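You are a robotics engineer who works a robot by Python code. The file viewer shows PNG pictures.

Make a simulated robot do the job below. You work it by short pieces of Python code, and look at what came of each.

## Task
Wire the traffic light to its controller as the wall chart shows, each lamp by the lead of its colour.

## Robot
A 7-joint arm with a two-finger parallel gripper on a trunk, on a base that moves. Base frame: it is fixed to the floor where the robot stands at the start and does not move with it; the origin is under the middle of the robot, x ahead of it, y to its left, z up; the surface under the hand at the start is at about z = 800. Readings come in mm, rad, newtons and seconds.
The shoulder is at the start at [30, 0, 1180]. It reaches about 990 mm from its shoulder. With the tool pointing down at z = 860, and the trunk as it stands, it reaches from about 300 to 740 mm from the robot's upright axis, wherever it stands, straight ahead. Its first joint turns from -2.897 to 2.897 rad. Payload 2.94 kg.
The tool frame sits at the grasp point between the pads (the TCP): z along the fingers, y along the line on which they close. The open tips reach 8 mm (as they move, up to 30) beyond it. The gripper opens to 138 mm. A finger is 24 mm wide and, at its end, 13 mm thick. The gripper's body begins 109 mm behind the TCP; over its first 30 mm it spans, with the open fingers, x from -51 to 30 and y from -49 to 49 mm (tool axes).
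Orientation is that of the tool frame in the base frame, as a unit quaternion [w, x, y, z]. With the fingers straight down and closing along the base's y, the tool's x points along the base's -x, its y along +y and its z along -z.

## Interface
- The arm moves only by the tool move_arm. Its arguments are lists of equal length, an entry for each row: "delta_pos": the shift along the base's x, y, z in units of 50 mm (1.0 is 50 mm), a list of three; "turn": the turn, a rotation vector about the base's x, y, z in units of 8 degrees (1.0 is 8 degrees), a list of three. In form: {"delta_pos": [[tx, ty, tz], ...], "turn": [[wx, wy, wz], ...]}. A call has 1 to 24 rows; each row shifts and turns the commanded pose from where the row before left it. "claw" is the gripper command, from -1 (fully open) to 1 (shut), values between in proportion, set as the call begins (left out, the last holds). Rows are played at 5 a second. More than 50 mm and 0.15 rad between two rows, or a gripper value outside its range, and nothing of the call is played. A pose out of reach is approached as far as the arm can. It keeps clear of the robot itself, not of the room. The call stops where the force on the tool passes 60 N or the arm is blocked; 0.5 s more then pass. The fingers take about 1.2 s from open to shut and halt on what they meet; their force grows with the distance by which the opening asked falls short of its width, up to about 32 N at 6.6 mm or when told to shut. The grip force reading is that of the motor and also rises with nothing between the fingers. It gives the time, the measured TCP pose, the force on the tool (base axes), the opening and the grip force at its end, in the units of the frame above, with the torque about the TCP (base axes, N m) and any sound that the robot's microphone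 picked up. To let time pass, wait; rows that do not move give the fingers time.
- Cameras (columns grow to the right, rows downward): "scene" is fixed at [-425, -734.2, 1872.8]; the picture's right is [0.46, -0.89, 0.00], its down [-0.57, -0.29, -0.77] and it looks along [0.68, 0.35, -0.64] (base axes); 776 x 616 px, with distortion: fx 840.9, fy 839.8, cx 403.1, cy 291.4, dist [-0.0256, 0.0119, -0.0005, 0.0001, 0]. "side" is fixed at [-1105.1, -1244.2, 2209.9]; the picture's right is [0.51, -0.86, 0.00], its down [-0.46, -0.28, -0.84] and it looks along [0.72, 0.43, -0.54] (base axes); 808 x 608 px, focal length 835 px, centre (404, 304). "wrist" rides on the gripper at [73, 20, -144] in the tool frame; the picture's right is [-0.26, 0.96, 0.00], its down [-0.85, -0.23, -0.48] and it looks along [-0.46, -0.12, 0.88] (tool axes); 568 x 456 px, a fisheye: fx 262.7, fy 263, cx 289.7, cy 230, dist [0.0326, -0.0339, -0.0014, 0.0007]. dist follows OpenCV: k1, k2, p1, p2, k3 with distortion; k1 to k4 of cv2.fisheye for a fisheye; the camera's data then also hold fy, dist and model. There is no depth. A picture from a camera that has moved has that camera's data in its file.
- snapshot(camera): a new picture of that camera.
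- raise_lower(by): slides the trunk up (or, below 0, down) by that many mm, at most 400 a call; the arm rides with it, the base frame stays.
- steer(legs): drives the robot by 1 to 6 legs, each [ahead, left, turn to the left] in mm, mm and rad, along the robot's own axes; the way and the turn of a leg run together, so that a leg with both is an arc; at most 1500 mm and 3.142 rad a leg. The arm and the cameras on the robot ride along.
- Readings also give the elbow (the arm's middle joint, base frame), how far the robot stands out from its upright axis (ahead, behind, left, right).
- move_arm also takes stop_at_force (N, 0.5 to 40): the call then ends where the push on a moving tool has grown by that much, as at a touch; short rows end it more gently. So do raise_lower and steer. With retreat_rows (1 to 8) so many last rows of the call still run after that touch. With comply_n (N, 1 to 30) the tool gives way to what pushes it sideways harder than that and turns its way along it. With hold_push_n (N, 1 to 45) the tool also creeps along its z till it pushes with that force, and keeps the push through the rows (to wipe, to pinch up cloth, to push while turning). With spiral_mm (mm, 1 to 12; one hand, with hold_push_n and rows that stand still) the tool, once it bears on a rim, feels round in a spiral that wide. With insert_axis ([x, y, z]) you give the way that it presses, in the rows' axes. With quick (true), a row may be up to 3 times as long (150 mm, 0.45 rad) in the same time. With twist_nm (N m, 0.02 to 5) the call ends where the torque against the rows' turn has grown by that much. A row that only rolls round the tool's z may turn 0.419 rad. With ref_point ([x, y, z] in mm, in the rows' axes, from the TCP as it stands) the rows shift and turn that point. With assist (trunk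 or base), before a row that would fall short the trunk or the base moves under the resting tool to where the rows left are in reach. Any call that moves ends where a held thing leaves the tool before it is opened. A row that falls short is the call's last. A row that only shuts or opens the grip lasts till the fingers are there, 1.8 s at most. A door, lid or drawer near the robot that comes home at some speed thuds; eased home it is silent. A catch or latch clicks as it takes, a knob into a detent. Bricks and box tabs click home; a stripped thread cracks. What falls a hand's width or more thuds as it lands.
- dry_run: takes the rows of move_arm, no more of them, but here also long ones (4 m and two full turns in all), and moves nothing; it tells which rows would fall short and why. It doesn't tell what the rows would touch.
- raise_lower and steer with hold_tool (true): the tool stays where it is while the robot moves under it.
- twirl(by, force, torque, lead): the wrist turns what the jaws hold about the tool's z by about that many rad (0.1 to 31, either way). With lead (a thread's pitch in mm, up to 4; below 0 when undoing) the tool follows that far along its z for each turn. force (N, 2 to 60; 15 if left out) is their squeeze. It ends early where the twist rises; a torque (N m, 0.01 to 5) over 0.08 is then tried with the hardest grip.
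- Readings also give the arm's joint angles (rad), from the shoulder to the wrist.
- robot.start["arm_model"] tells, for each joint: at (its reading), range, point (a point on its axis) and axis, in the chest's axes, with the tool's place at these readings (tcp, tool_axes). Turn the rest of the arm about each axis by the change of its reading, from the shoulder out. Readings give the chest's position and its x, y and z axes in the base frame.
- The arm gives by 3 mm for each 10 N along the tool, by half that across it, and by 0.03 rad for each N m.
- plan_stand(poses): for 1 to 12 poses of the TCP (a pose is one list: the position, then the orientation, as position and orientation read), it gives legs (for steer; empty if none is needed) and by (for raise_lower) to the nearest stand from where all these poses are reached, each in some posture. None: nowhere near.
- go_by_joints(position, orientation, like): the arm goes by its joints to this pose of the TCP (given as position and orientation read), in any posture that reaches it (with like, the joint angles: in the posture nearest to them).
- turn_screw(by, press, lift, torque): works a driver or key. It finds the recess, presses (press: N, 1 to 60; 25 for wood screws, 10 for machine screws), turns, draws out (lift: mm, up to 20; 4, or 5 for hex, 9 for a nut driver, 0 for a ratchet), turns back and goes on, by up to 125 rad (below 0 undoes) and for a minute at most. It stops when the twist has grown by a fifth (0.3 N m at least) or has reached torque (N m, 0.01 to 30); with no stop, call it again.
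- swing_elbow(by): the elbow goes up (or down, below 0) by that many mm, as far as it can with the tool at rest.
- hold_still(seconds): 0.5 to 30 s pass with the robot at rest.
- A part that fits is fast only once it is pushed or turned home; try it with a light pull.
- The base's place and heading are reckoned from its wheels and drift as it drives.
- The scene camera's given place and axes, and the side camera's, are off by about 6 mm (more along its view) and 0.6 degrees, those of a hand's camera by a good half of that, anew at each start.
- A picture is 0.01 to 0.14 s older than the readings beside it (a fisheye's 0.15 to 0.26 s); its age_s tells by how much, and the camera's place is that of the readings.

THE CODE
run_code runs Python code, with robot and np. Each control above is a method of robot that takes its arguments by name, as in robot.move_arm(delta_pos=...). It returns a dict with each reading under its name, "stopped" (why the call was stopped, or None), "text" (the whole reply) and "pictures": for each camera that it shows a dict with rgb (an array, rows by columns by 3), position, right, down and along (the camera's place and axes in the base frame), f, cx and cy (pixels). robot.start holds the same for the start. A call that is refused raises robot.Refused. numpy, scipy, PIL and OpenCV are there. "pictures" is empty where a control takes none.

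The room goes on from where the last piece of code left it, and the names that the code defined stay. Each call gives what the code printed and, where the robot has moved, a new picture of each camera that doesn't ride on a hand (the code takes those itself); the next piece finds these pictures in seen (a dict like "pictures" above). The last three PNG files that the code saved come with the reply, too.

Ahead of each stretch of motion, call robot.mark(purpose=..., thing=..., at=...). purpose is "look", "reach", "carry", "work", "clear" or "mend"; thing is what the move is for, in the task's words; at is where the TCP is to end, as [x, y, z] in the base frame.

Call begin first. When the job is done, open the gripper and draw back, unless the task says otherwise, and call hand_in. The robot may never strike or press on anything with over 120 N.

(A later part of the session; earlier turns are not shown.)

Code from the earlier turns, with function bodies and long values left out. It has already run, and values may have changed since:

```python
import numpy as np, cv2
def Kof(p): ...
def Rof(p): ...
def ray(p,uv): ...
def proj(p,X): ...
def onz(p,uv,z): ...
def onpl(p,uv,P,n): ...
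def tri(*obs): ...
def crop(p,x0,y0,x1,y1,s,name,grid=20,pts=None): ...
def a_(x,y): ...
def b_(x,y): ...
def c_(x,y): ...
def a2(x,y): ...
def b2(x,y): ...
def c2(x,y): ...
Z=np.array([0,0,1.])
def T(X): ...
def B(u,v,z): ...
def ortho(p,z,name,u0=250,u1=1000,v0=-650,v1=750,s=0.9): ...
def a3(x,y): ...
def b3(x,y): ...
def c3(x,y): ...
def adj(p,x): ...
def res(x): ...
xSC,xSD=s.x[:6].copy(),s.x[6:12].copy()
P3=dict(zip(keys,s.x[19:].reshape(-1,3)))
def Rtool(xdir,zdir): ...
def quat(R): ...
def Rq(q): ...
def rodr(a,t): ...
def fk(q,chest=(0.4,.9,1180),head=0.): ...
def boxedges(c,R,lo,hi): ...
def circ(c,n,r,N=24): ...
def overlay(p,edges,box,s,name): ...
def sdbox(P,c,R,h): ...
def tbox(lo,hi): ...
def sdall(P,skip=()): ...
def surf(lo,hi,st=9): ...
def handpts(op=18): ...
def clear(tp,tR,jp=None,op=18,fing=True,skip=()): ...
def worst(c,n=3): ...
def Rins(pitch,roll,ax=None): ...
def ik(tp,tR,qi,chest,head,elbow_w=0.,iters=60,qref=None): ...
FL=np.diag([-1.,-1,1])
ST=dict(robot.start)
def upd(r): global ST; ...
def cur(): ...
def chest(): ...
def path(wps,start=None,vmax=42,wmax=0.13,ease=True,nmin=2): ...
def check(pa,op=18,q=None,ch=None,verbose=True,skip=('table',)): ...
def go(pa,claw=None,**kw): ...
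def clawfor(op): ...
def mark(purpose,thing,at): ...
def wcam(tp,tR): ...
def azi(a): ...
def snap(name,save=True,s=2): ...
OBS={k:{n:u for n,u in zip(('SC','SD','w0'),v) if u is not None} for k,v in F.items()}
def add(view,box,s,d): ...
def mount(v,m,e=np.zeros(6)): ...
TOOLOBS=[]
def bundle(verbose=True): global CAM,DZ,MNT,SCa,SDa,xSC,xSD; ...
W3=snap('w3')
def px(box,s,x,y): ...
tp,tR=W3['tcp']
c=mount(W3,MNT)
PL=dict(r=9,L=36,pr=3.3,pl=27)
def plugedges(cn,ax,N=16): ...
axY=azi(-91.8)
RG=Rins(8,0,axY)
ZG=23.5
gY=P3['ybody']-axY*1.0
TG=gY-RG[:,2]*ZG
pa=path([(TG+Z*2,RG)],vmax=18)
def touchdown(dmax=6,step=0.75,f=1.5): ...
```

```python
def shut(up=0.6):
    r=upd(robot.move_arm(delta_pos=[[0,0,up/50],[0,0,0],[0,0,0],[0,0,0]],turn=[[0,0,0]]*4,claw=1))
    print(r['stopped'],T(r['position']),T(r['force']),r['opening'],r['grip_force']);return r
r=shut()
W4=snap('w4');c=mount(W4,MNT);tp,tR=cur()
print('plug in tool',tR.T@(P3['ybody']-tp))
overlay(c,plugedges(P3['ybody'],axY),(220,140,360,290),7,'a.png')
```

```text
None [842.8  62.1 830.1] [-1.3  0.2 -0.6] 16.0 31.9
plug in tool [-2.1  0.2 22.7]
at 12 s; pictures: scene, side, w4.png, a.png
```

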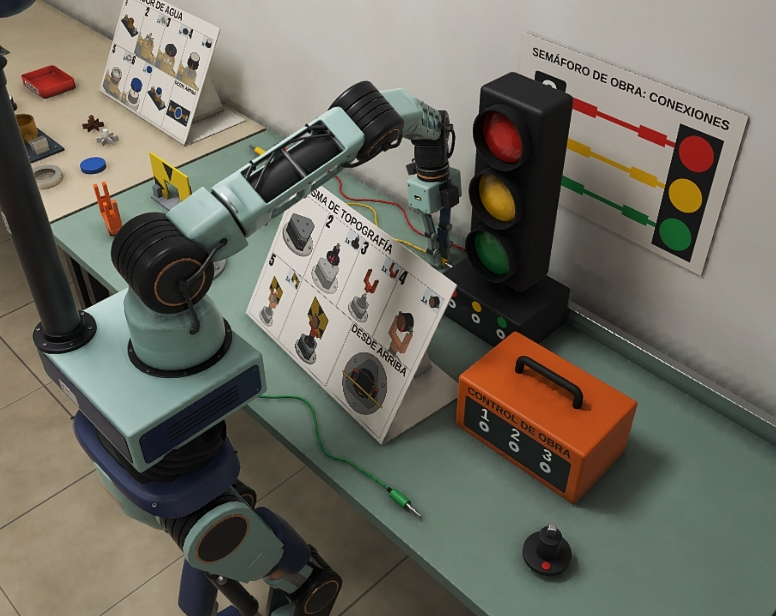

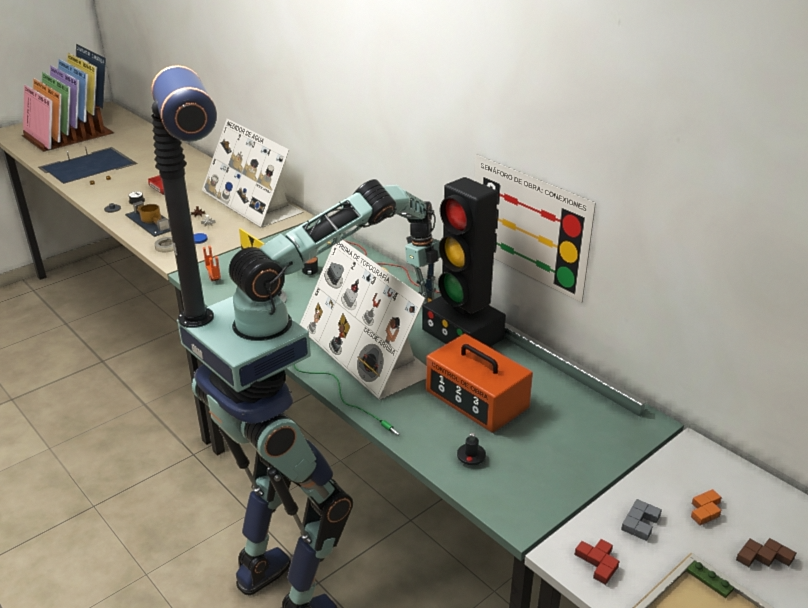

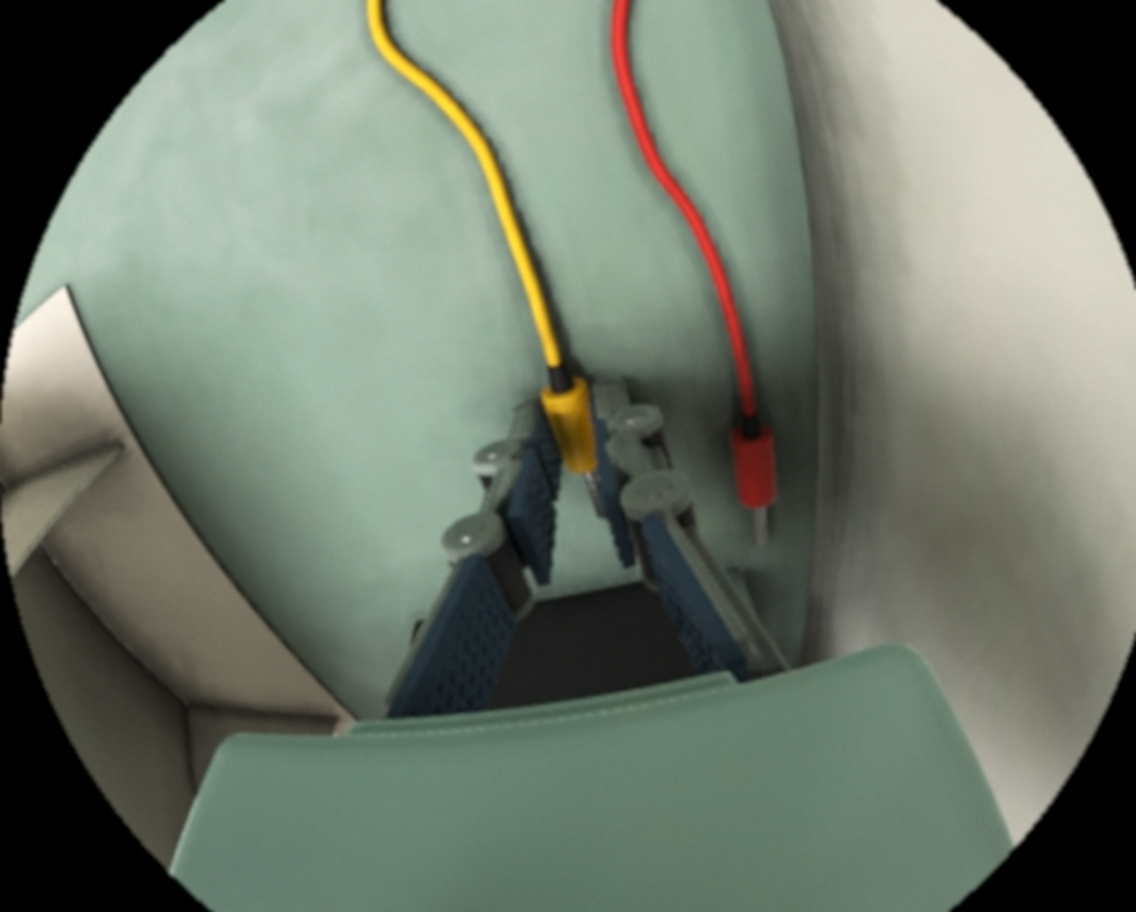

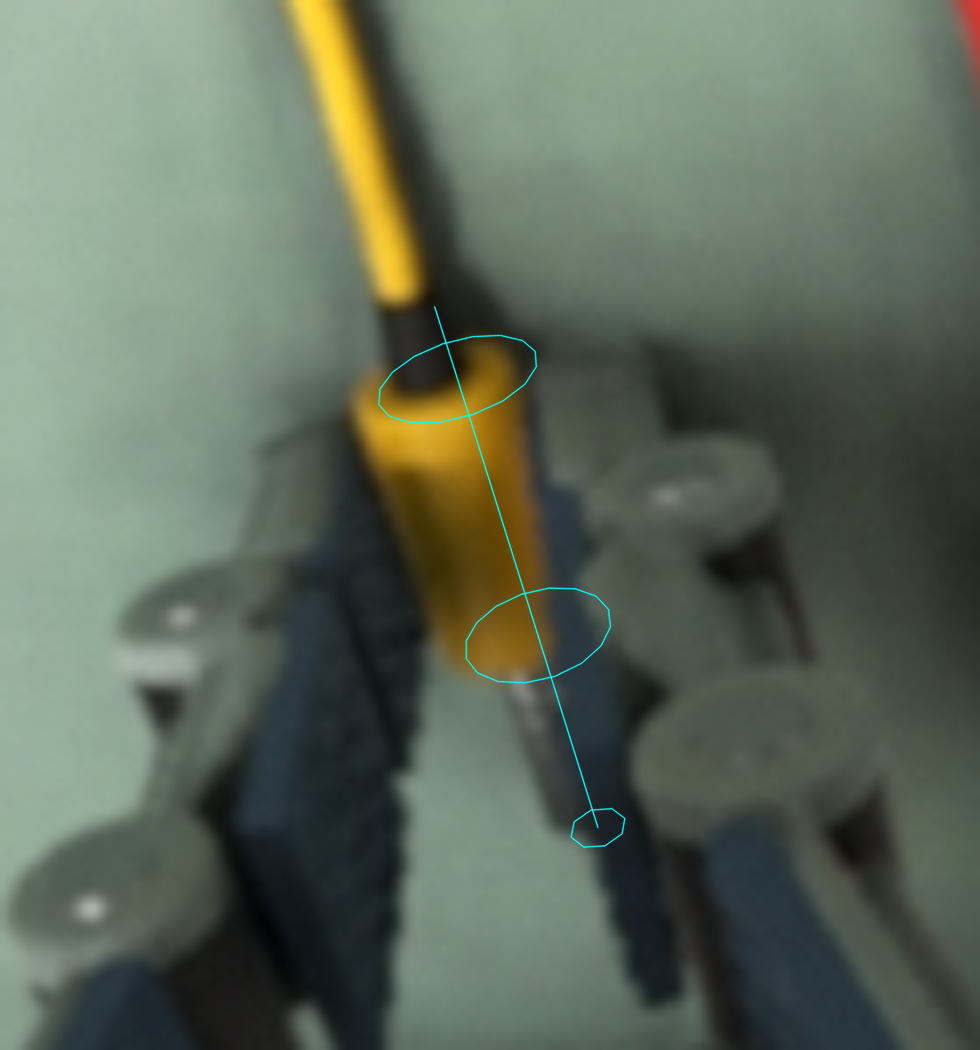

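```python
crop(W4,340,190,420,290,9,'a.png',pts=proj(c,[P3['rbody'],P3['rbody']+axY*45]))
for it in range(2):
    pt=tR.T@(P3['ybody']-tp);pt[1]=0;at=tR.T@axY;at[1]=0
    TOOLOBS[:]=[('w4',pt-at*16,px((220,140),7,432,386)),('w4',pt-at*16,px((220,140),7,432,386)),('w4',pt+at*45,px((220,140),7,577,828))]
    add('w4',(0,0),2,{'rbody':(754,464)})
    bundle(['ybody','rbody','sR','sY','sG','s1','s2','s3'] if it else False)
HP=tR.T@(P3['ybody']-tp);HP[1]=0;HA=tR.T@axY;HA[1]=0;HA/=np.linalg.norm(HA);print(HP,np.array2string(HA,precision=3))
def tcpfor(plug,R): return np.array(plug)-R@HP
def check2(pa,op=16,**kw):
    q=np.array(ST['joint angles']);c0,h=chest();m=1e9
    for i,(p_,R_) in enumerate(zip(pa['P'],pa['R'])):
        q,jp,e=ik(p_,R_,q,c0,h,0.03 if i else 0,10)
        cl=clear(p_,R_,jp,op,skip=('table',))
        if kw.get('plug',True):
            for k,d in sdall(np.array([p_+R_@(HP+HA*s) for s in (-24,-12,0,12,25,35,43)]),('table',)).items(): cl['plug-'+k]=float((d-np.array([5,8,8,8,3,3,3])).min())
        if i>0:m=min(m,min(cl.values()))
        print(i,T(p_).round(),worst(cl,2),'q',np.array2string(q,precision=2),'' if e<1 else 'IKERR %.0f'%e)
    print(robot.dry_run(delta_pos=pa['dp'][:24],turn=pa['dr'][:24])['text'])
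    return m
def wp(u,v,z,az,pitch=8,roll=0,flip=False):
    R=Rins(pitch,roll,azi(az))@(FL if flip else np.eye(3));return (tcpfor(B(u,v,z),R),R)
pa=path([wp(825,52,850,-92),wp(720,10,950,-98),wp(662,-100,968,-98,4),wp(630,-235,968,-95,0),wp(545,-275,965,-85,0),wp(455,-285,940,-55,4),wp(435,-320,875,-25,8)],vmax=36)
m=check2(pa)
```

```text
cost 49.39737679365277 mount [ 1.8  3.3 -1.6] [-0.13 -0.07  0.12] dz -0.8330904889930945
w0 [ 0.8 -1.6  0.1] [-0.02  0.   -0.21]
w1 [ 0.1 -0.1  0.1] [ 0.04 -0.12 -0.04]
w2 [-0.2 -0.  -0.2] [0.02 0.06 0.01]
w3 [ 0.1  0.4 -0.2] [0.03 0.   0.01]
w4 [-0.  -0.2  0.2] [-0.01 -0.01 -0.01]
cost 49.49246558199686 mount [ 2.4  3.2 -1.4] [-0.13 -0.08  0.11] dz -1.3171230346623395
w0 [ 0.8 -1.4  0.1] [-0.02  0.   -0.21]
w1 [ 0.1 -0.1  0.1] [ 0.05 -0.13 -0.04]
w2 [-0.2 -0.  -0.2] [0.02 0.06 0.01]
w3 [ 0.1  0.4 -0.2] [0.03 0.   0.01]
w4 [-0.  -0.2  0.2] [-0.01 -0.01 -0.01]
s1 [ 527.7 -308.   839.2] {'SC': 0.0, 'SD': 0.4, 'w0': 0.4}
s2 [ 527.3 -368.5  840.3] {'SC': 0.2, 'SD': 0.1, 'w0': 0.4}
s3 [ 527.1 -428.6  840.7] {'SC': 0.1, 'SD': 0.1, 'w0': 0.1}
sR [723.1 -71.9 839. ] {'SC': 0.1, 'SD': 0.6, 'w2': 0.3}
sY [ 720.5 -132.3  839.6] {'SC': 0.2, 'SD': 0.1, 'w2': 0.4, 'w1': 0.4}
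ybody [844.5  58.  807.8] {'SC': 1.0, 'w0': 0.5, 'w2': 0.6, 'w3': 0.2}
rbody [904.4  18.6 807.5] {'w2': 0.2, 'w0': 0.2, 'w3': 0.5, 'w4': 0.4}
sG [ 716.1 -194.2  843.5] {'w2': 0.3, 'w1': 0.2, 'SC': 0.1}
[-0.9  0.  22.7] [-0.99   0.     0.142]
0 [843.  62. 830.] [('plug-base', 54), ('body-wall', 60)] q [ 0.13  1.25  0.59  1.08 -0.82  1.07  2.13] 
1 [836.  60. 848.] [('plug-base', 51), ('body-wall', 66)] q [ 0.15  1.19  0.59  1.14 -0.81  1.07  2.14] 
2 [822.  55. 878.] [('plug-base', 46), ('fing-base', 79)] q [ 0.18  1.1   0.6   1.24 -0.79  1.06  2.16] 
3 [800.  48. 906.] [('plug-base', 38), ('fing-base', 72)] q [ 0.22  1.    0.61  1.36 -0.76  1.05  2.2 ] 
4 [774.  40. 933.] [('plug-base', 37), ('plug-col', 64)] q [ 0.27  0.9   0.62  1.48 -0.73  1.03  2.22] 
5 [747.  29. 956.] [('plug-base', 48), ('plug-col', 57)] q [ 0.32  0.8   0.63  1.6  -0.69  1.01  2.24] 
6 [724.  17. 971.] [('plug-visor', 54), ('body-col', 56)] q [ 0.37  0.72  0.64  1.69 -0.67  0.99  2.24] 
7 [705.  -3. 979.] [('body-visor', 43), ('plug-visor', 47)] q [ 0.44  0.67  0.66  1.76 -0.64  0.96  2.2 ] 
8 [688. -33. 985.] [('body-visor', 26), ('body-col', 33)] q [ 0.53  0.62  0.67  1.83 -0.61  0.92  2.12] 
9 [673. -68. 989.] [('body-visor', 16), ('fing-visor', 28)] q [ 0.64  0.58  0.68  1.87 -0.58  0.89  2.02] 
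10 [ 661. -102.  991.] [('body-visor', 23), ('wrist-visor', 29)] q [ 0.73  0.57  0.68  1.89 -0.55  0.87  1.92] 
11 [ 653. -137.  991.] [('body-visor', 29), ('wrist-visor', 34)] q [ 0.82  0.57  0.68  1.88 -0.54  0.87  1.81] 
12 [ 647. -175.  991.] [('body-visor', 36), ('cam-visor', 39)] q [ 0.9   0.59  0.68  1.85 -0.52  0.88  1.69] 
13 [ 640. -210.  991.] [('fing-card', 38), ('body-visor', 44)] q [ 0.97  0.62  0.68  1.81 -0.51  0.89  1.59] 
14 [ 629. -235.  991.] [('plug-handle', 29), ('fing-card', 30)] q [ 1.03  0.63  0.69  1.79 -0.49  0.9   1.5 ] 
15 [ 603. -254.  990.] [('plug-handle', 9), ('fing-card', 26)] q [ 1.12  0.61  0.7   1.83 -0.5   0.88  1.38] 
16 [ 567. -269.  989.] [('plug-handle', 26), ('fing-handle', 30)] q [ 1.22  0.57  0.72  1.91 -0.49  0.85  1.25] 
17 [ 537. -275.  987.] [('plug-ctl', 42), ('fing-card', 43)] q [ 1.3   0.53  0.74  1.98 -0.49  0.81  1.13] 
18 [ 511. -278.  983.] [('body-card', 38), ('plug-ctl', 40)] q [ 1.39  0.5   0.76  2.06 -0.52  0.76  0.99] 
19 [ 486. -279.  978.] [('fing-ctl', 40), ('plug-ctl', 43)] q [ 1.46  0.47  0.79  2.13 -0.54  0.7   0.86] 
20 [ 466. -281.  970.] [('fing-ctl', 47), ('plug-ctl', 49)] q [ 1.53  0.46  0.8   2.19 -0.58  0.65  0.73] 
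21 [ 453. -283.  962.] [('plug-ctl', 52), ('fing-ctl', 54)] q [ 1.57  0.46  0.81  2.23 -0.62  0.6   0.62] 
22 [ 445. -288.  951.] [('plug-ctl', 52), ('fing-ctl', 59)] q [ 1.61  0.48  0.81  2.25 -0.68  0.55  0.51] 
23 [ 438. -296.  937.] [('plug-ctl', 52), ('fing-ctl', 65)] q [ 1.63  0.52  0.8   2.26 -0.74  0.51  0.41] 
24 [ 434. -305.  920.] [('plug-ctl', 53), ('fing-ctl', 66)] q [ 1.65  0.58  0.77  2.26 -0.82  0.47  0.31] 
25 [ 432. -314.  905.] [('plug-ctl', 53), ('fing-ctl', 68)] q [ 1.65  0.63  0.74  2.24 -0.88  0.44  0.24] 
26 [ 431. -318.  897.] [('plug-ctl', 52), ('fing-ctl', 69)] q [ 1.65  0.65  0.73  2.23 -0.91  0.42  0.2 ] 
every row is in reach
at 12 s; pictures: scene, side, a.png
```

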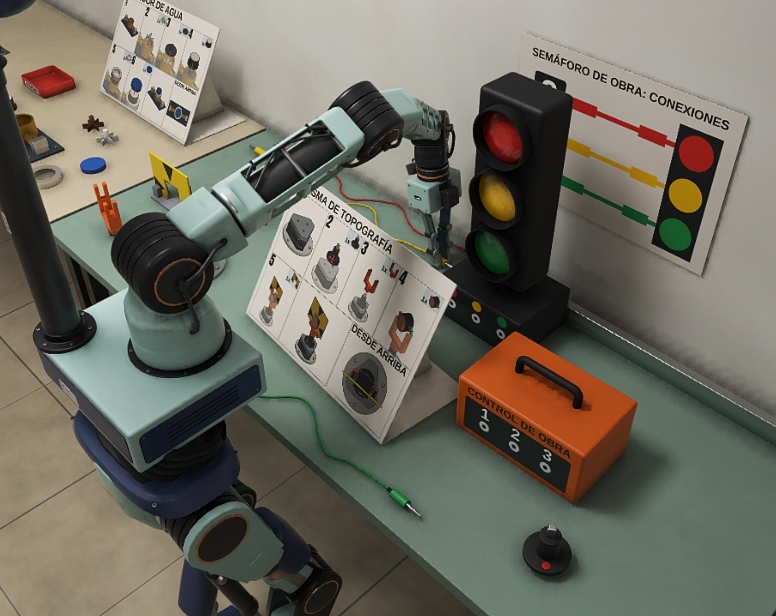

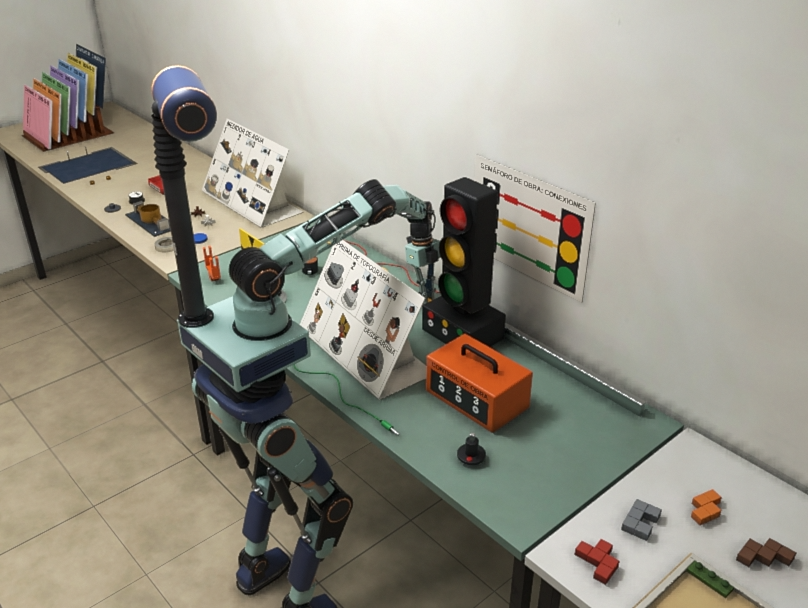

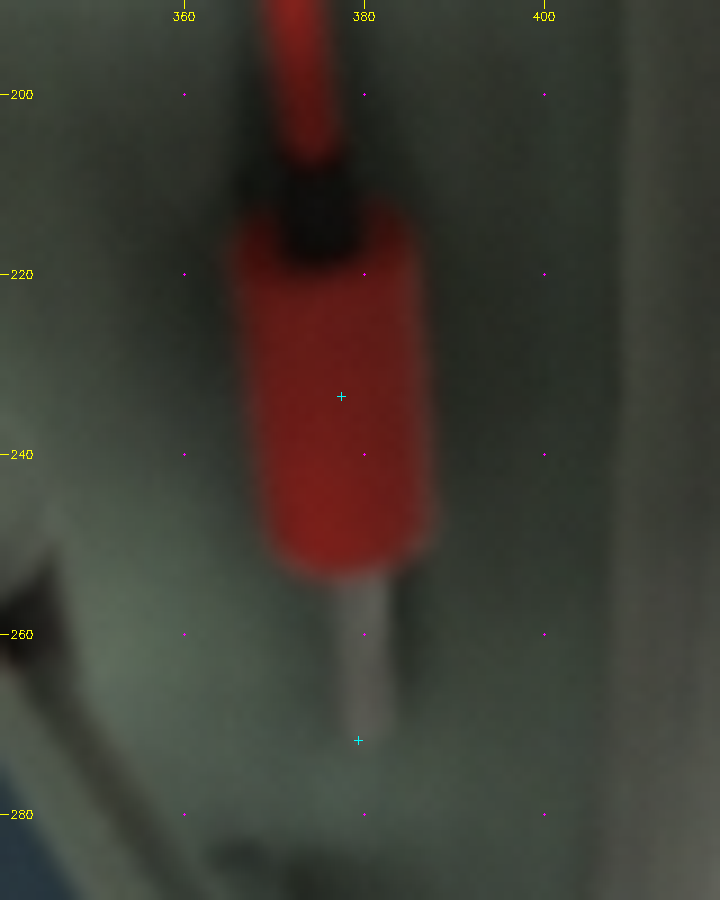

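```python
pa=path([wp(822,52,855,-92),wp(705,22,958,-98),wp(648,-90,980,-96,4),wp(626,-232,985,-93,0),wp(545,-272,978,-82,0),wp(455,-285,940,-52,4),wp(437,-325,872,-22,8)],vmax=41,wmax=.135)
m=check2(pa);print(m,len(pa['dp']))
if m>18:
    mark('carry','yellow lead',pa['P'][-1]);r=go(pa)
    W5=snap('w5')
```

```text
0 [843.  62. 830.] [('plug-base', 54), ('body-wall', 60)] q [ 0.13  1.25  0.59  1.08 -0.82  1.07  2.13] 
1 [835.  60. 851.] [('plug-base', 51), ('body-wall', 67)] q [ 0.15  1.19  0.59  1.15 -0.81  1.07  2.15] 
2 [817.  55. 885.] [('plug-base', 45), ('fing-base', 79)] q [ 0.19  1.08  0.6   1.27 -0.78  1.06  2.17] 
3 [790.  49. 916.] [('plug-base', 40), ('fing-base', 73)] q [ 0.23  0.97  0.61  1.41 -0.75  1.04  2.21] 
4 [758.  43. 945.] [('plug-base', 47), ('plug-col', 67)] q [ 0.28  0.85  0.63  1.55 -0.72  1.02  2.25] 
5 [726.  35. 968.] [('plug-base', 62), ('plug-visor', 71)] q [ 0.33  0.74  0.65  1.68 -0.68  1.    2.27] 
6 [701.  23. 983.] [('body-card', 63), ('plug-visor', 69)] q [ 0.39  0.66  0.67  1.77 -0.64  0.97  2.26] 
7 [680.  -5. 992.] [('fing-card', 52), ('body-card', 54)] q [ 0.49  0.59  0.69  1.86 -0.6   0.93  2.18] 
8 [662. -45. 998.] [('body-visor', 33), ('fing-card', 39)] q [ 0.62  0.54  0.71  1.92 -0.57  0.89  2.05] 
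9 [ 649.  -85. 1002.] [('fing-card', 31), ('body-visor', 38)] q [ 0.74  0.51  0.72  1.94 -0.53  0.87  1.92] 
10 [ 642. -126. 1005.] [('fing-card', 29), ('body-visor', 42)] q [ 0.84  0.52  0.72  1.92 -0.51  0.87  1.78] 
11 [ 638. -169. 1006.] [('fing-card', 30), ('body-visor', 47)] q [ 0.93  0.54  0.72  1.88 -0.5   0.89  1.65] 
12 [ 633. -209. 1007.] [('fing-card', 30), ('body-visor', 52)] q [ 1.01  0.58  0.71  1.82 -0.48  0.92  1.53] 
13 [ 622. -237. 1008.] [('fing-card', 24), ('plug-handle', 34)] q [ 1.07  0.59  0.72  1.8  -0.48  0.93  1.42] 
14 [ 586. -258. 1005.] [('plug-handle', 21), ('fing-card', 30)] q [ 1.18  0.56  0.74  1.87 -0.47  0.9   1.27] 
15 [ 547. -271. 1001.] [('fing-card', 38), ('plug-card', 40)] q [ 1.3   0.52  0.76  1.95 -0.47  0.85  1.12] 
16 [ 518. -275.  995.] [('fing-card', 39), ('plug-card', 42)] q [ 1.38  0.49  0.78  2.04 -0.49  0.79  0.97] 
17 [ 491. -277.  986.] [('fing-card', 43), ('fing-ctl', 47)] q [ 1.47  0.46  0.81  2.12 -0.52  0.73  0.83] 
18 [ 469. -279.  976.] [('fing-card', 48), ('fing-ctl', 48)] q [ 1.53  0.45  0.82  2.18 -0.56  0.66  0.7 ] 
19 [ 455. -283.  964.] [('plug-ctl', 50), ('fing-ctl', 54)] q [ 1.58  0.46  0.82  2.23 -0.61  0.61  0.58] 
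20 [ 447. -288.  951.] [('plug-ctl', 49), ('fing-ctl', 57)] q [ 1.61  0.49  0.82  2.25 -0.68  0.56  0.48] 
21 [ 440. -297.  936.] [('plug-ctl', 50), ('fing-ctl', 63)] q [ 1.63  0.54  0.8   2.25 -0.75  0.51  0.37] 
22 [ 435. -308.  918.] [('plug-ctl', 51), ('fing-ctl', 64)] q [ 1.65  0.59  0.77  2.24 -0.83  0.47  0.26] 
23 [ 434. -318.  902.] [('plug-ctl', 50), ('fing-ctl', 67)] q [ 1.66  0.65  0.75  2.22 -0.89  0.45  0.18] 
24 [ 433. -323.  894.] [('plug-ctl', 49), ('fing-ctl', 69)] q [ 1.66  0.68  0.74  2.21 -0.91  0.44  0.13] 
every row is in reach
20.872854296515197 24
stopped None | T [ 434.5 -323.4  895.7] err [1.3 0.1 1.4] rot [ 0.3 -0.1 -0.2] F [ 0.7 -0.3 -0.9] open 16.0 32.0 q [1.749, 0.737, 0.852, 2.204, -1.03, 0.517, 0.223] chest [179.8, -27.6, 1180.6]
["joints allow a turn about the tool's z of: [4.712, -3.316]"]
at 17 s; pictures: scene, side, w5.png
```

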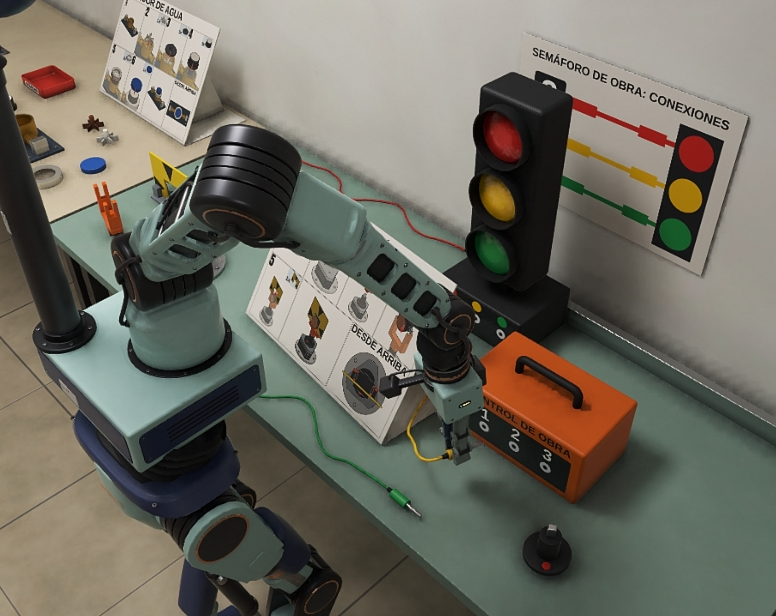

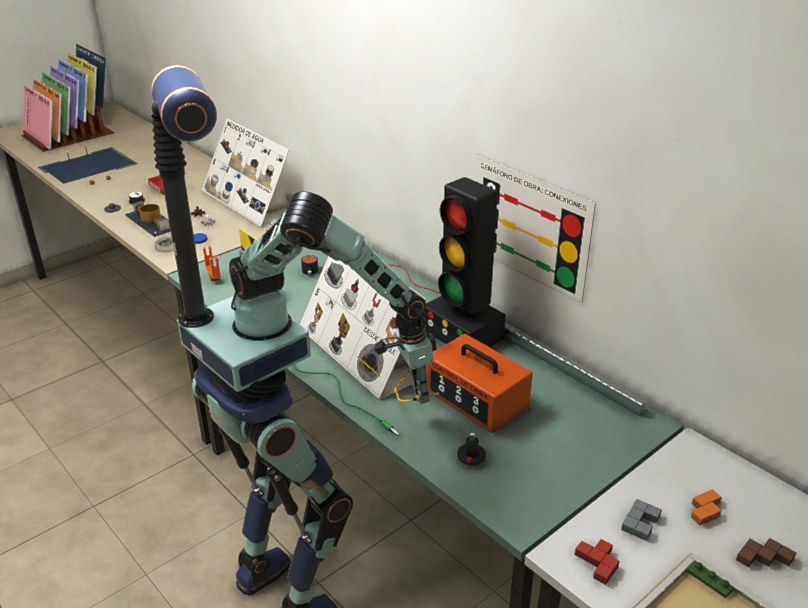

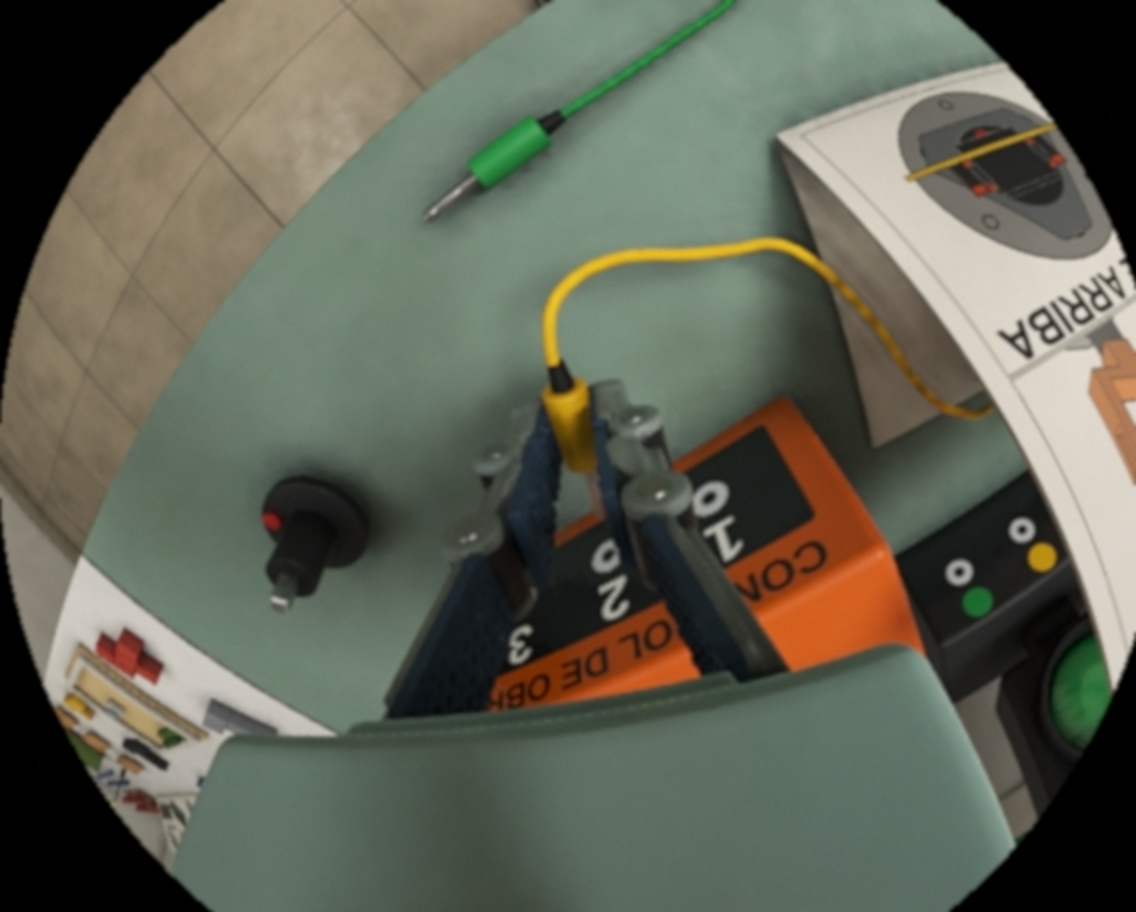

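```python
W5=snap('w5',save=False);c=mount(W5,MNT);tp,tR=cur()
crop(W5,270,170,550,330,5,'a.png',pts=proj(c,[P3[k] for k in('s1','s2','sY','sG','dotY','dotG','box_bot_FL','box_top_FL','foot_BR')]+[tp+tR@(HP+HA*s) for s in(-16,45)]))
crop(W5,190,40,420,130,5,'b.png',pts=proj(c,[P3[k] for k in('gbody','gtip','card_bl_R')]))
def ring(p,uv,R=9,thr=0.5):
    g=p['rgb'].astype(float).min(2);uv=np.array(uv,float)
    yy,xx=np.mgrid[:g.shape[0],:g.shape[1]]
    for i in range(4):
        m=np.hypot(xx-uv[0],yy-uv[1])<R;lo,hi=np.percentile(g[m],10),np.percentile(g[m],95)
        b=((g>lo+thr*(hi-lo))&m).astype(np.uint8)
        n,lab,st,ce=cv2.connectedComponentsWithStats(b);k=1+np.argmax(st[1:,4])
        pts=np.argwhere(lab==k)[:,::-1];h=cv2.convexHull(pts.astype(np.int32));M=cv2.moments(h);uv=np.array([M['m10']/M['m00'],M['m01']/M['m00']])
    return uv
for k,u,R in (('s1',(355,249),12),('sY',(511,265),8),('sG',(479.5,286),9)): print(k,ring(W5,u,R),proj(c,P3[k]))
```

```text
s1 [352.7 247.9] [355.1 246.5]
sY [510.8 264.4] [510.7 263.1]
sG [479.5 285.2] [479.4 285.9]
at 17 s; pictures: a.png, b.png
```

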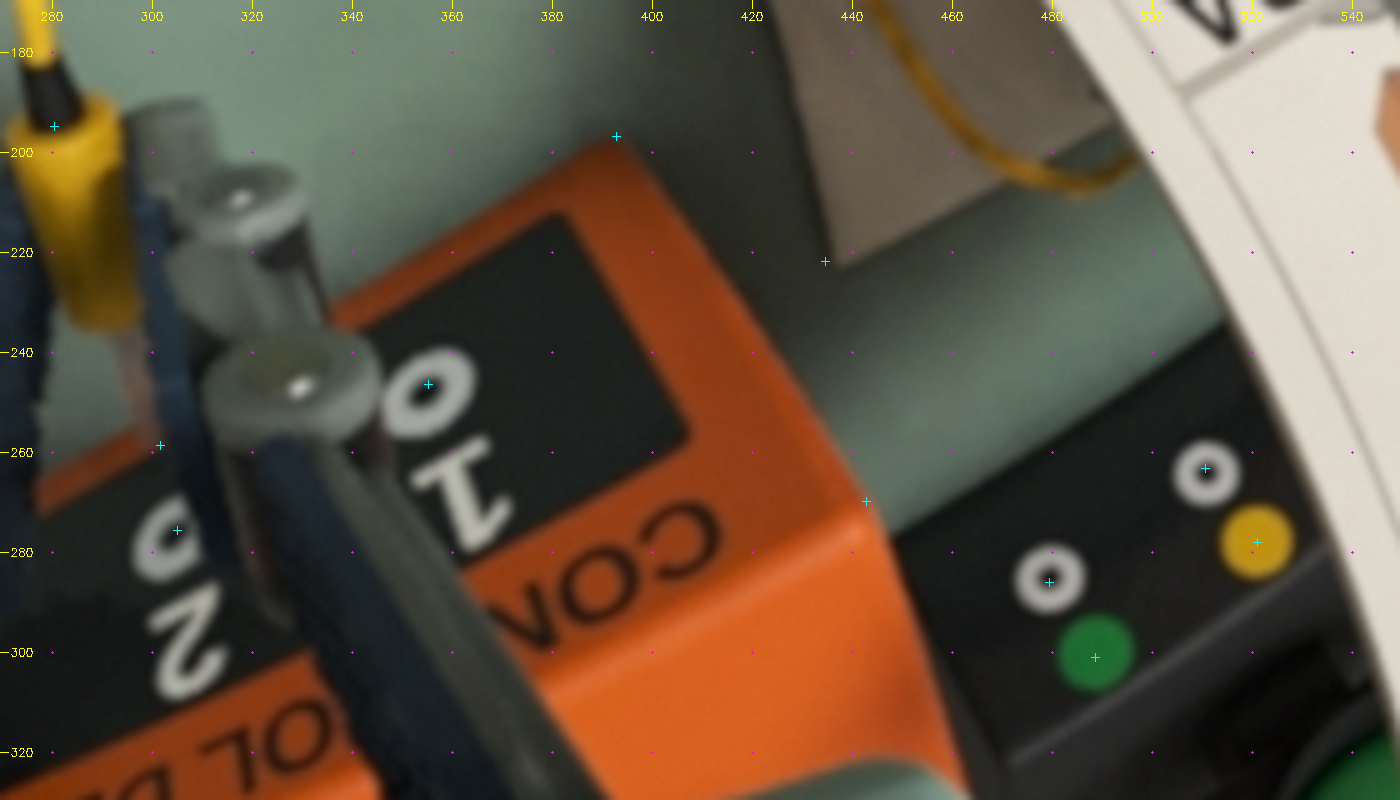

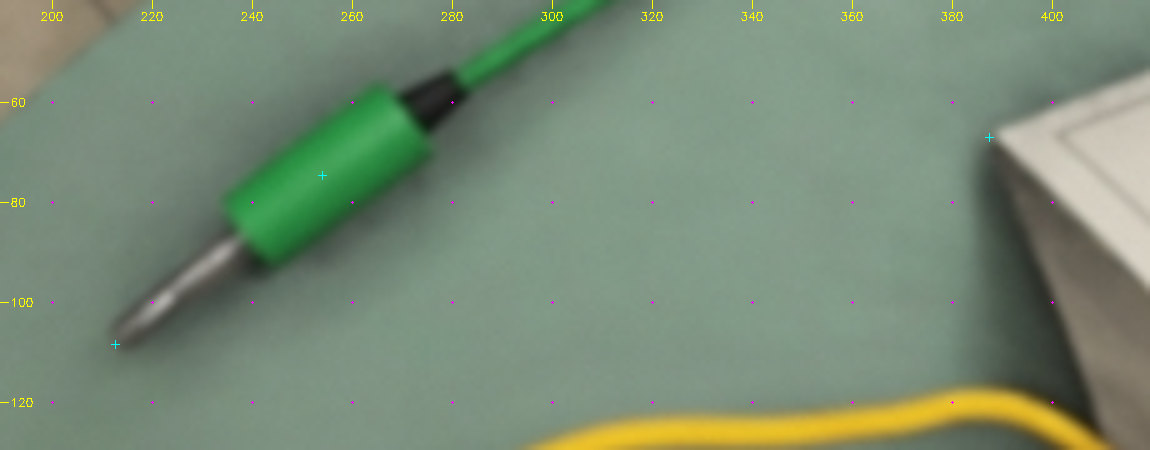

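```python
add('w5',(270,170),5,{'s1':(429,393),'sY':(1207,474),'sG':(1050,578),'dotY':(1257,542),'dotG':(1096,652),'foot_BR':(836,269),'base_top_FR':(1008,765)})
add('w5',(190,40),5,{'gbody':(328,176),'gtip':(114,343),'card_bl_R':(995,135)})
bundle(['s1','s2','s3','sR','sY','sG','dotR','dotY','dotG','gbody','gtip','box_top_FL','box_top_FR','box_bot_FL','box_bot_FR'])
S3=P3['s3'].copy();S3[2]=840.3
RI=Rins(8.15,0,azi(-0.3))
pa=path([wp(452,-395,852,-6),(tcpfor(S3-azi(-.3)*(45+12),RI),RI)],vmax=30)
m=check2(pa)
if m>8:
    mark('carry','yellow lead',pa['P'][-1]);r=go(pa)
```

```text
cost 55.221768490872705 mount [ 2.4  3.  -1.3] [-0.17 -0.12  0.1 ] dz -0.900921561698717
w0 [ 1.  -1.4  0.1] [-0.02  0.01 -0.23]
w1 [ 0.2 -0.   0.1] [ 0.06 -0.13 -0.05]
w2 [-0.2  0.  -0.2] [0.02 0.08 0.01]
w3 [ 0.1  0.3 -0.2] [0.03 0.   0.01]
w4 [-0.  -0.3  0.2] [-0.01 -0.01 -0.01]
w5 [-0.  -0.  -0.1] [-0.01 -0.02  0.01]
box_top_FL [ 530.  -248.8  912.2] {'SC': 0.8, 'SD': 0.1, 'w0': 0.4, 'w1': 1.1}
box_top_FR [ 528.5 -485.3  913.9] {'SC': 0.4, 'SD': 0.6, 'w0': 0.3, 'w1': 0.2}
box_bot_FL [ 529.3 -249.4  800.9] {'SC': 0.5, 'SD': 0.1, 'w0': 0.2, 'w1': 0.6}
box_bot_FR [ 529.3 -485.2  799.7] {'SC': 0.3, 'SD': 0.1, 'w0': 0.8}
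s1 [ 527.4 -308.3  841.1] {'SC': 0.4, 'SD': 0.7, 'w0': 0.4, 'w5': 0.4}
s2 [ 527.5 -368.1  840.6] {'SC': 0.2, 'SD': 0.1, 'w0': 0.4}
s3 [ 527.2 -428.2  840.9] {'SC': 0.1, 'SD': 0.1, 'w0': 0.1}
dotR [722.3 -74.1 872.1] {'SD': 0.5, 'w0': 0.3, 'w2': 0.1}
dotY [ 719.4 -133.4  871.2] {'SC': 0.3, 'SD': 0.2, 'w0': 0.3, 'w2': 0.2, 'w1': 0.2, 'w5': 0.1}
dotG [ 716.8 -193.7  871.7] {'SC': 0.1, 'SD': 0.2, 'w0': 0.1, 'w2': 1.3, 'w1': 0.1, 'w5': 0.5}
sR [723.2 -71.8 839.4] {'SC': 0.1, 'SD': 0.6, 'w2': 0.3}
sY [ 720.4 -132.6  841. ] {'SC': 0.1, 'SD': 0.2, 'w2': 0.8, 'w1': 0.2, 'w5': 0.6}
gtip [ 349.6 -333.1  805.9] {'SC': 0.2, 'SD': 0.1, 'w0': 0.3, 'w2': 0.3, 'w1': 0.2, 'w5': 0.2}
gbody [ 351.5 -287.5  807. ] {'SC': 0.3, 'SD': 0.7, 'w0': 0.2, 'w2': 0.4, 'w1': 0.9, 'w5': 0.1}
sG [ 716.5 -193.6  842.9] {'w2': 0.6, 'w1': 0.1, 'SC': 0.2, 'w5': 0.3}
0 [ 435. -323.  896.] [('plug-ctl', 48), ('fing-ctl', 67)] q [ 1.75  0.74  0.85  2.21 -1.03  0.52  0.22] 
1 [ 435. -337.  892.] [('plug-ctl', 46), ('fing-ctl', 68)] q [ 1.76  0.77  0.86  2.16 -1.02  0.54  0.14] 
2 [ 439. -360.  885.] [('plug-ctl', 42), ('fing-ctl', 67)] q [ 1.77  0.84  0.87  2.08 -1.02  0.59 -0.01] 
3 [ 444. -382.  878.] [('plug-ctl', 35), ('fing-knob', 56)] q [ 1.77  0.91  0.88  1.99 -1.01  0.64 -0.16] 
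4 [ 452. -404.  871.] [('plug-ctl', 28), ('fing-knob', 34)] q [ 1.76  0.97  0.88  1.9  -1.    0.69 -0.28] 
5 [ 461. -420.  866.] [('fing-knob', 18), ('plug-ctl', 18)] q [ 1.74  1.02  0.88  1.82 -0.99  0.73 -0.37] 
6 [ 466. -428.  863.] [('fing-knob', 10), ('plug-ctl', 13)] q [ 1.72  1.04  0.88  1.78 -0.97  0.74 -0.41] 
every row is in reach
stopped None | T [ 466.7 -427.8  863. ] err [0.5 0.  0.4] rot [-0.2 -0.   0.2] F [-0.9 -0.2 -0.7] open 16.0 31.5 q [1.751, 1.066, 0.922, 1.78, -1.028, 0.77, -0.386] chest [179.9, -27.7, 1179.4]
["joints allow a turn about the tool's z of: [4.887, -2.793]"]
at 18 s; pictures: scene, side
```

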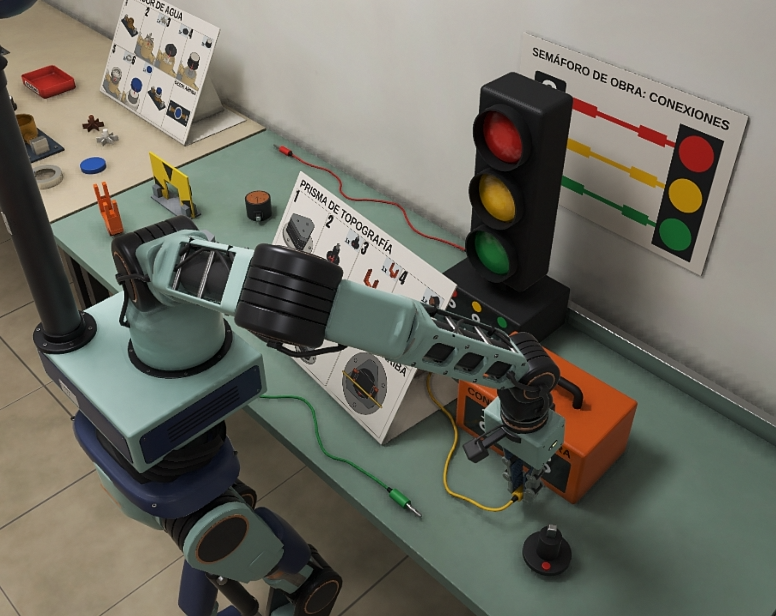

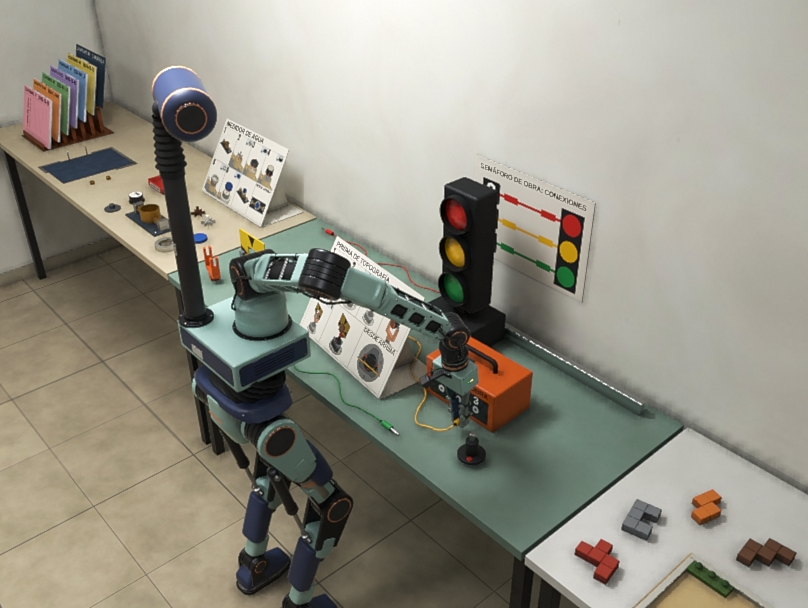

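```python
W6=snap('w6',save=False);c=mount(W6,MNT);tp,tR=cur()
pts=[P3['s3'],P3['s2']]+[tp+tR@(HP+HA*s) for s in(-16,16,45)]
crop(W6,250,170,390,320,7,'a.png',pts=proj(c,pts))
sc=adj(robot.snapshot(camera='scene')['pictures']['scene'],xSC)
crop(sc,470,420,590,510,9,'b.png',pts=proj(sc,pts))
print(T(pts[-1]),T(P3['s3']))
```

```text
[ 515.8 -428.   840.8] [ 527.2 -428.2  840.9]
at 18 s; pictures: a.png, b.png
```

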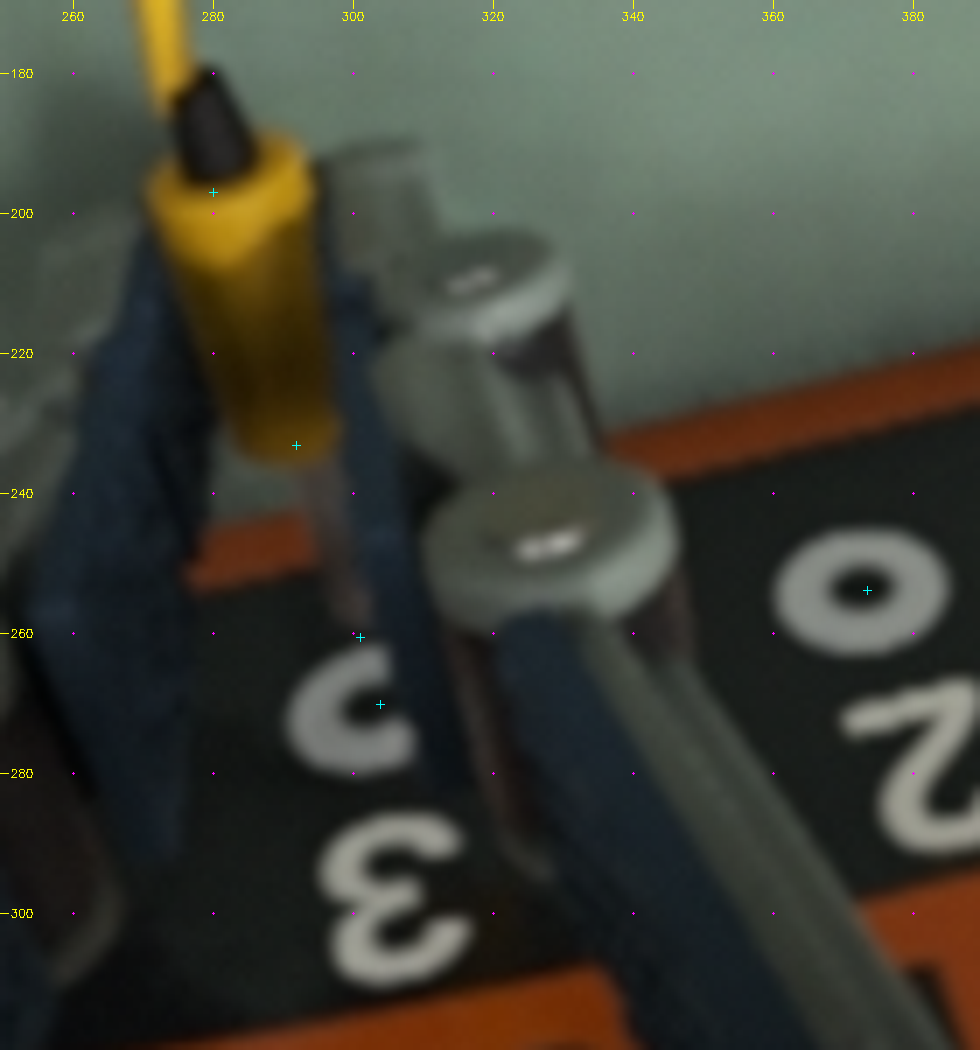

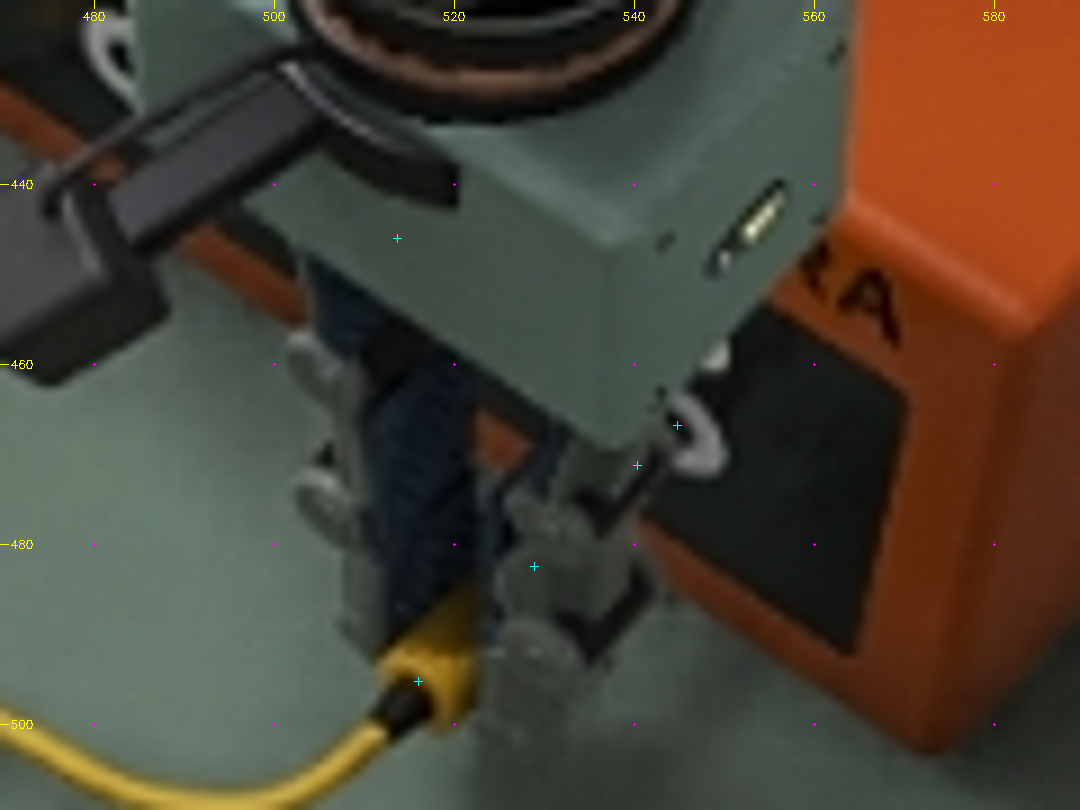

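```python
add('w6',(250,170),7,{'s2':(862,592),'s3':(378,709)})
def push(ax,dist,step=3.,f=5.,**kw):
    n=int(np.ceil(abs(dist)/step));d=(np.array(ax)*dist/n/50).tolist()
    r=upd(robot.move_arm(delta_pos=[d]*n,turn=[[0,0,0]]*n,stop_at_force=f,**kw))
    tp,tR=cur()
    print(r['stopped'],'| tip',T(tp+tR@(HP+HA*45)),'F',T(r['force']),'Tq',r['torque'],'open',r['opening'],[l for l in r['text'].split('\n') if 'sound' in l.lower() or 'click' in l.lower() or 'heard' in l.lower()]);return r
AXC=azi(-0.3)
mark('work','yellow lead',cur()[0]+AXC*41)
r=push(AXC,22,3,4)
```

```text
stopped in row 6: the force on the tool changed by as much as was asked; the commanded pose now lies on the row's line, as far along as the tool got | tip [ 524.1 -428.   841.6] F [-0.2  0.6 -0.7] Tq [0.02, 0.03, -0.03] open 16.0 []
at 20 s; pictures: scene, side
```

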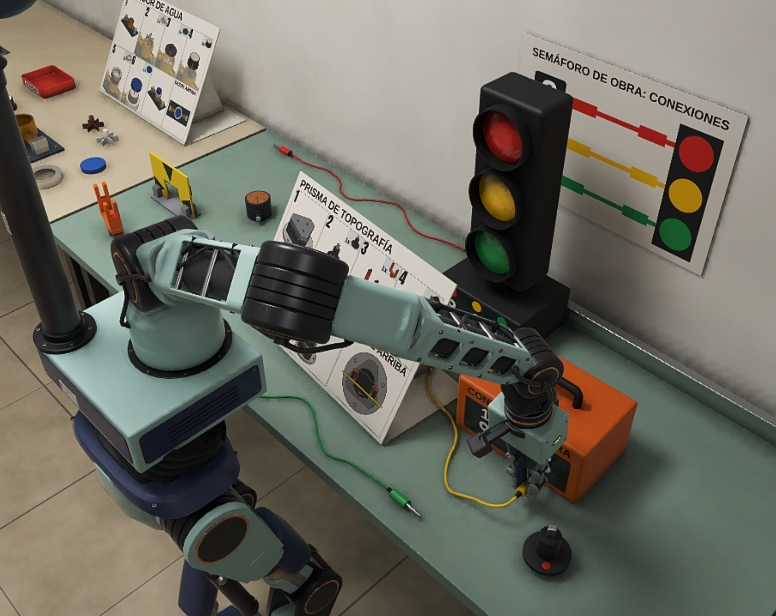

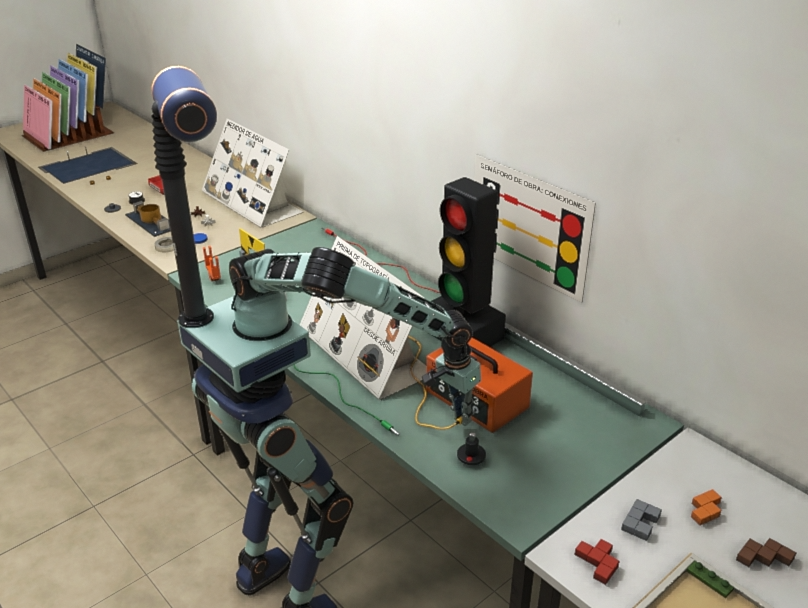

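```python
print(r['text'])
W7=snap('w7',save=False);c=mount(W7,MNT);tp,tR=cur()
pts=[P3['s3'],P3['s2']]+[tp+tR@(HP+HA*s) for s in(-16,16,45)]
def avgsnap(cam='wrist',n=4):
    ps=[robot.snapshot(camera=cam)['pictures'][cam] for i in range(n)];p=dict(ps[-1]);p['rgb']=np.mean([q['rgb'] for q in ps],0).astype(np.uint8);p['tcp']=cur();return p
def bright(p,g=0.6):
    q=dict(p);q['rgb']=(255*(p['rgb']/255.)**g).astype(np.uint8);return q
crop(bright(avgsnap()),260,180,340,290,10,'a.png',pts=proj(c,pts))
sd=adj(avgsnap('side'),xSD);crop(bright(sd),445,390,505,440,14,'b.png',pts=proj(sd,pts))
```

```text
clock: 20.2
position: [343.5, -539.1, 863.9]
orientation: [0.07, 0.136, 0.988, -0.012]
force: [0.0, 0.6, -0.7]
torque: [0.02, 0.03, -0.03]
opening: 16.0
grip_force: 31.7
joint angles: [1.726, 1.066, 0.918, 1.766, -1.021, 0.773, -0.374]
elbow: [89.2, -340.0, 1335.5]
joints allow a turn about the tool's z of: [4.887, -2.793]
trunk travel left (down, up): [-400.0, 54.0]
robot x, y, heading: [177.9, -25.4, -0.301]
stands out: [342.0, 283.0, 283.0, 489.0]
chest position: [179.8, -27.6, 1179.4]
chest axes: [[0.9549, -0.2969, 0.0001], [0.2969, 0.9549, 0.0], [-0.0001, 0.0, 1.0]]
stopped in row 6: the force on the tool changed by as much as was asked; the commanded pose now lies on the row's line, as far along as the tool got
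at 20 s; pictures: a.png, b.png
```

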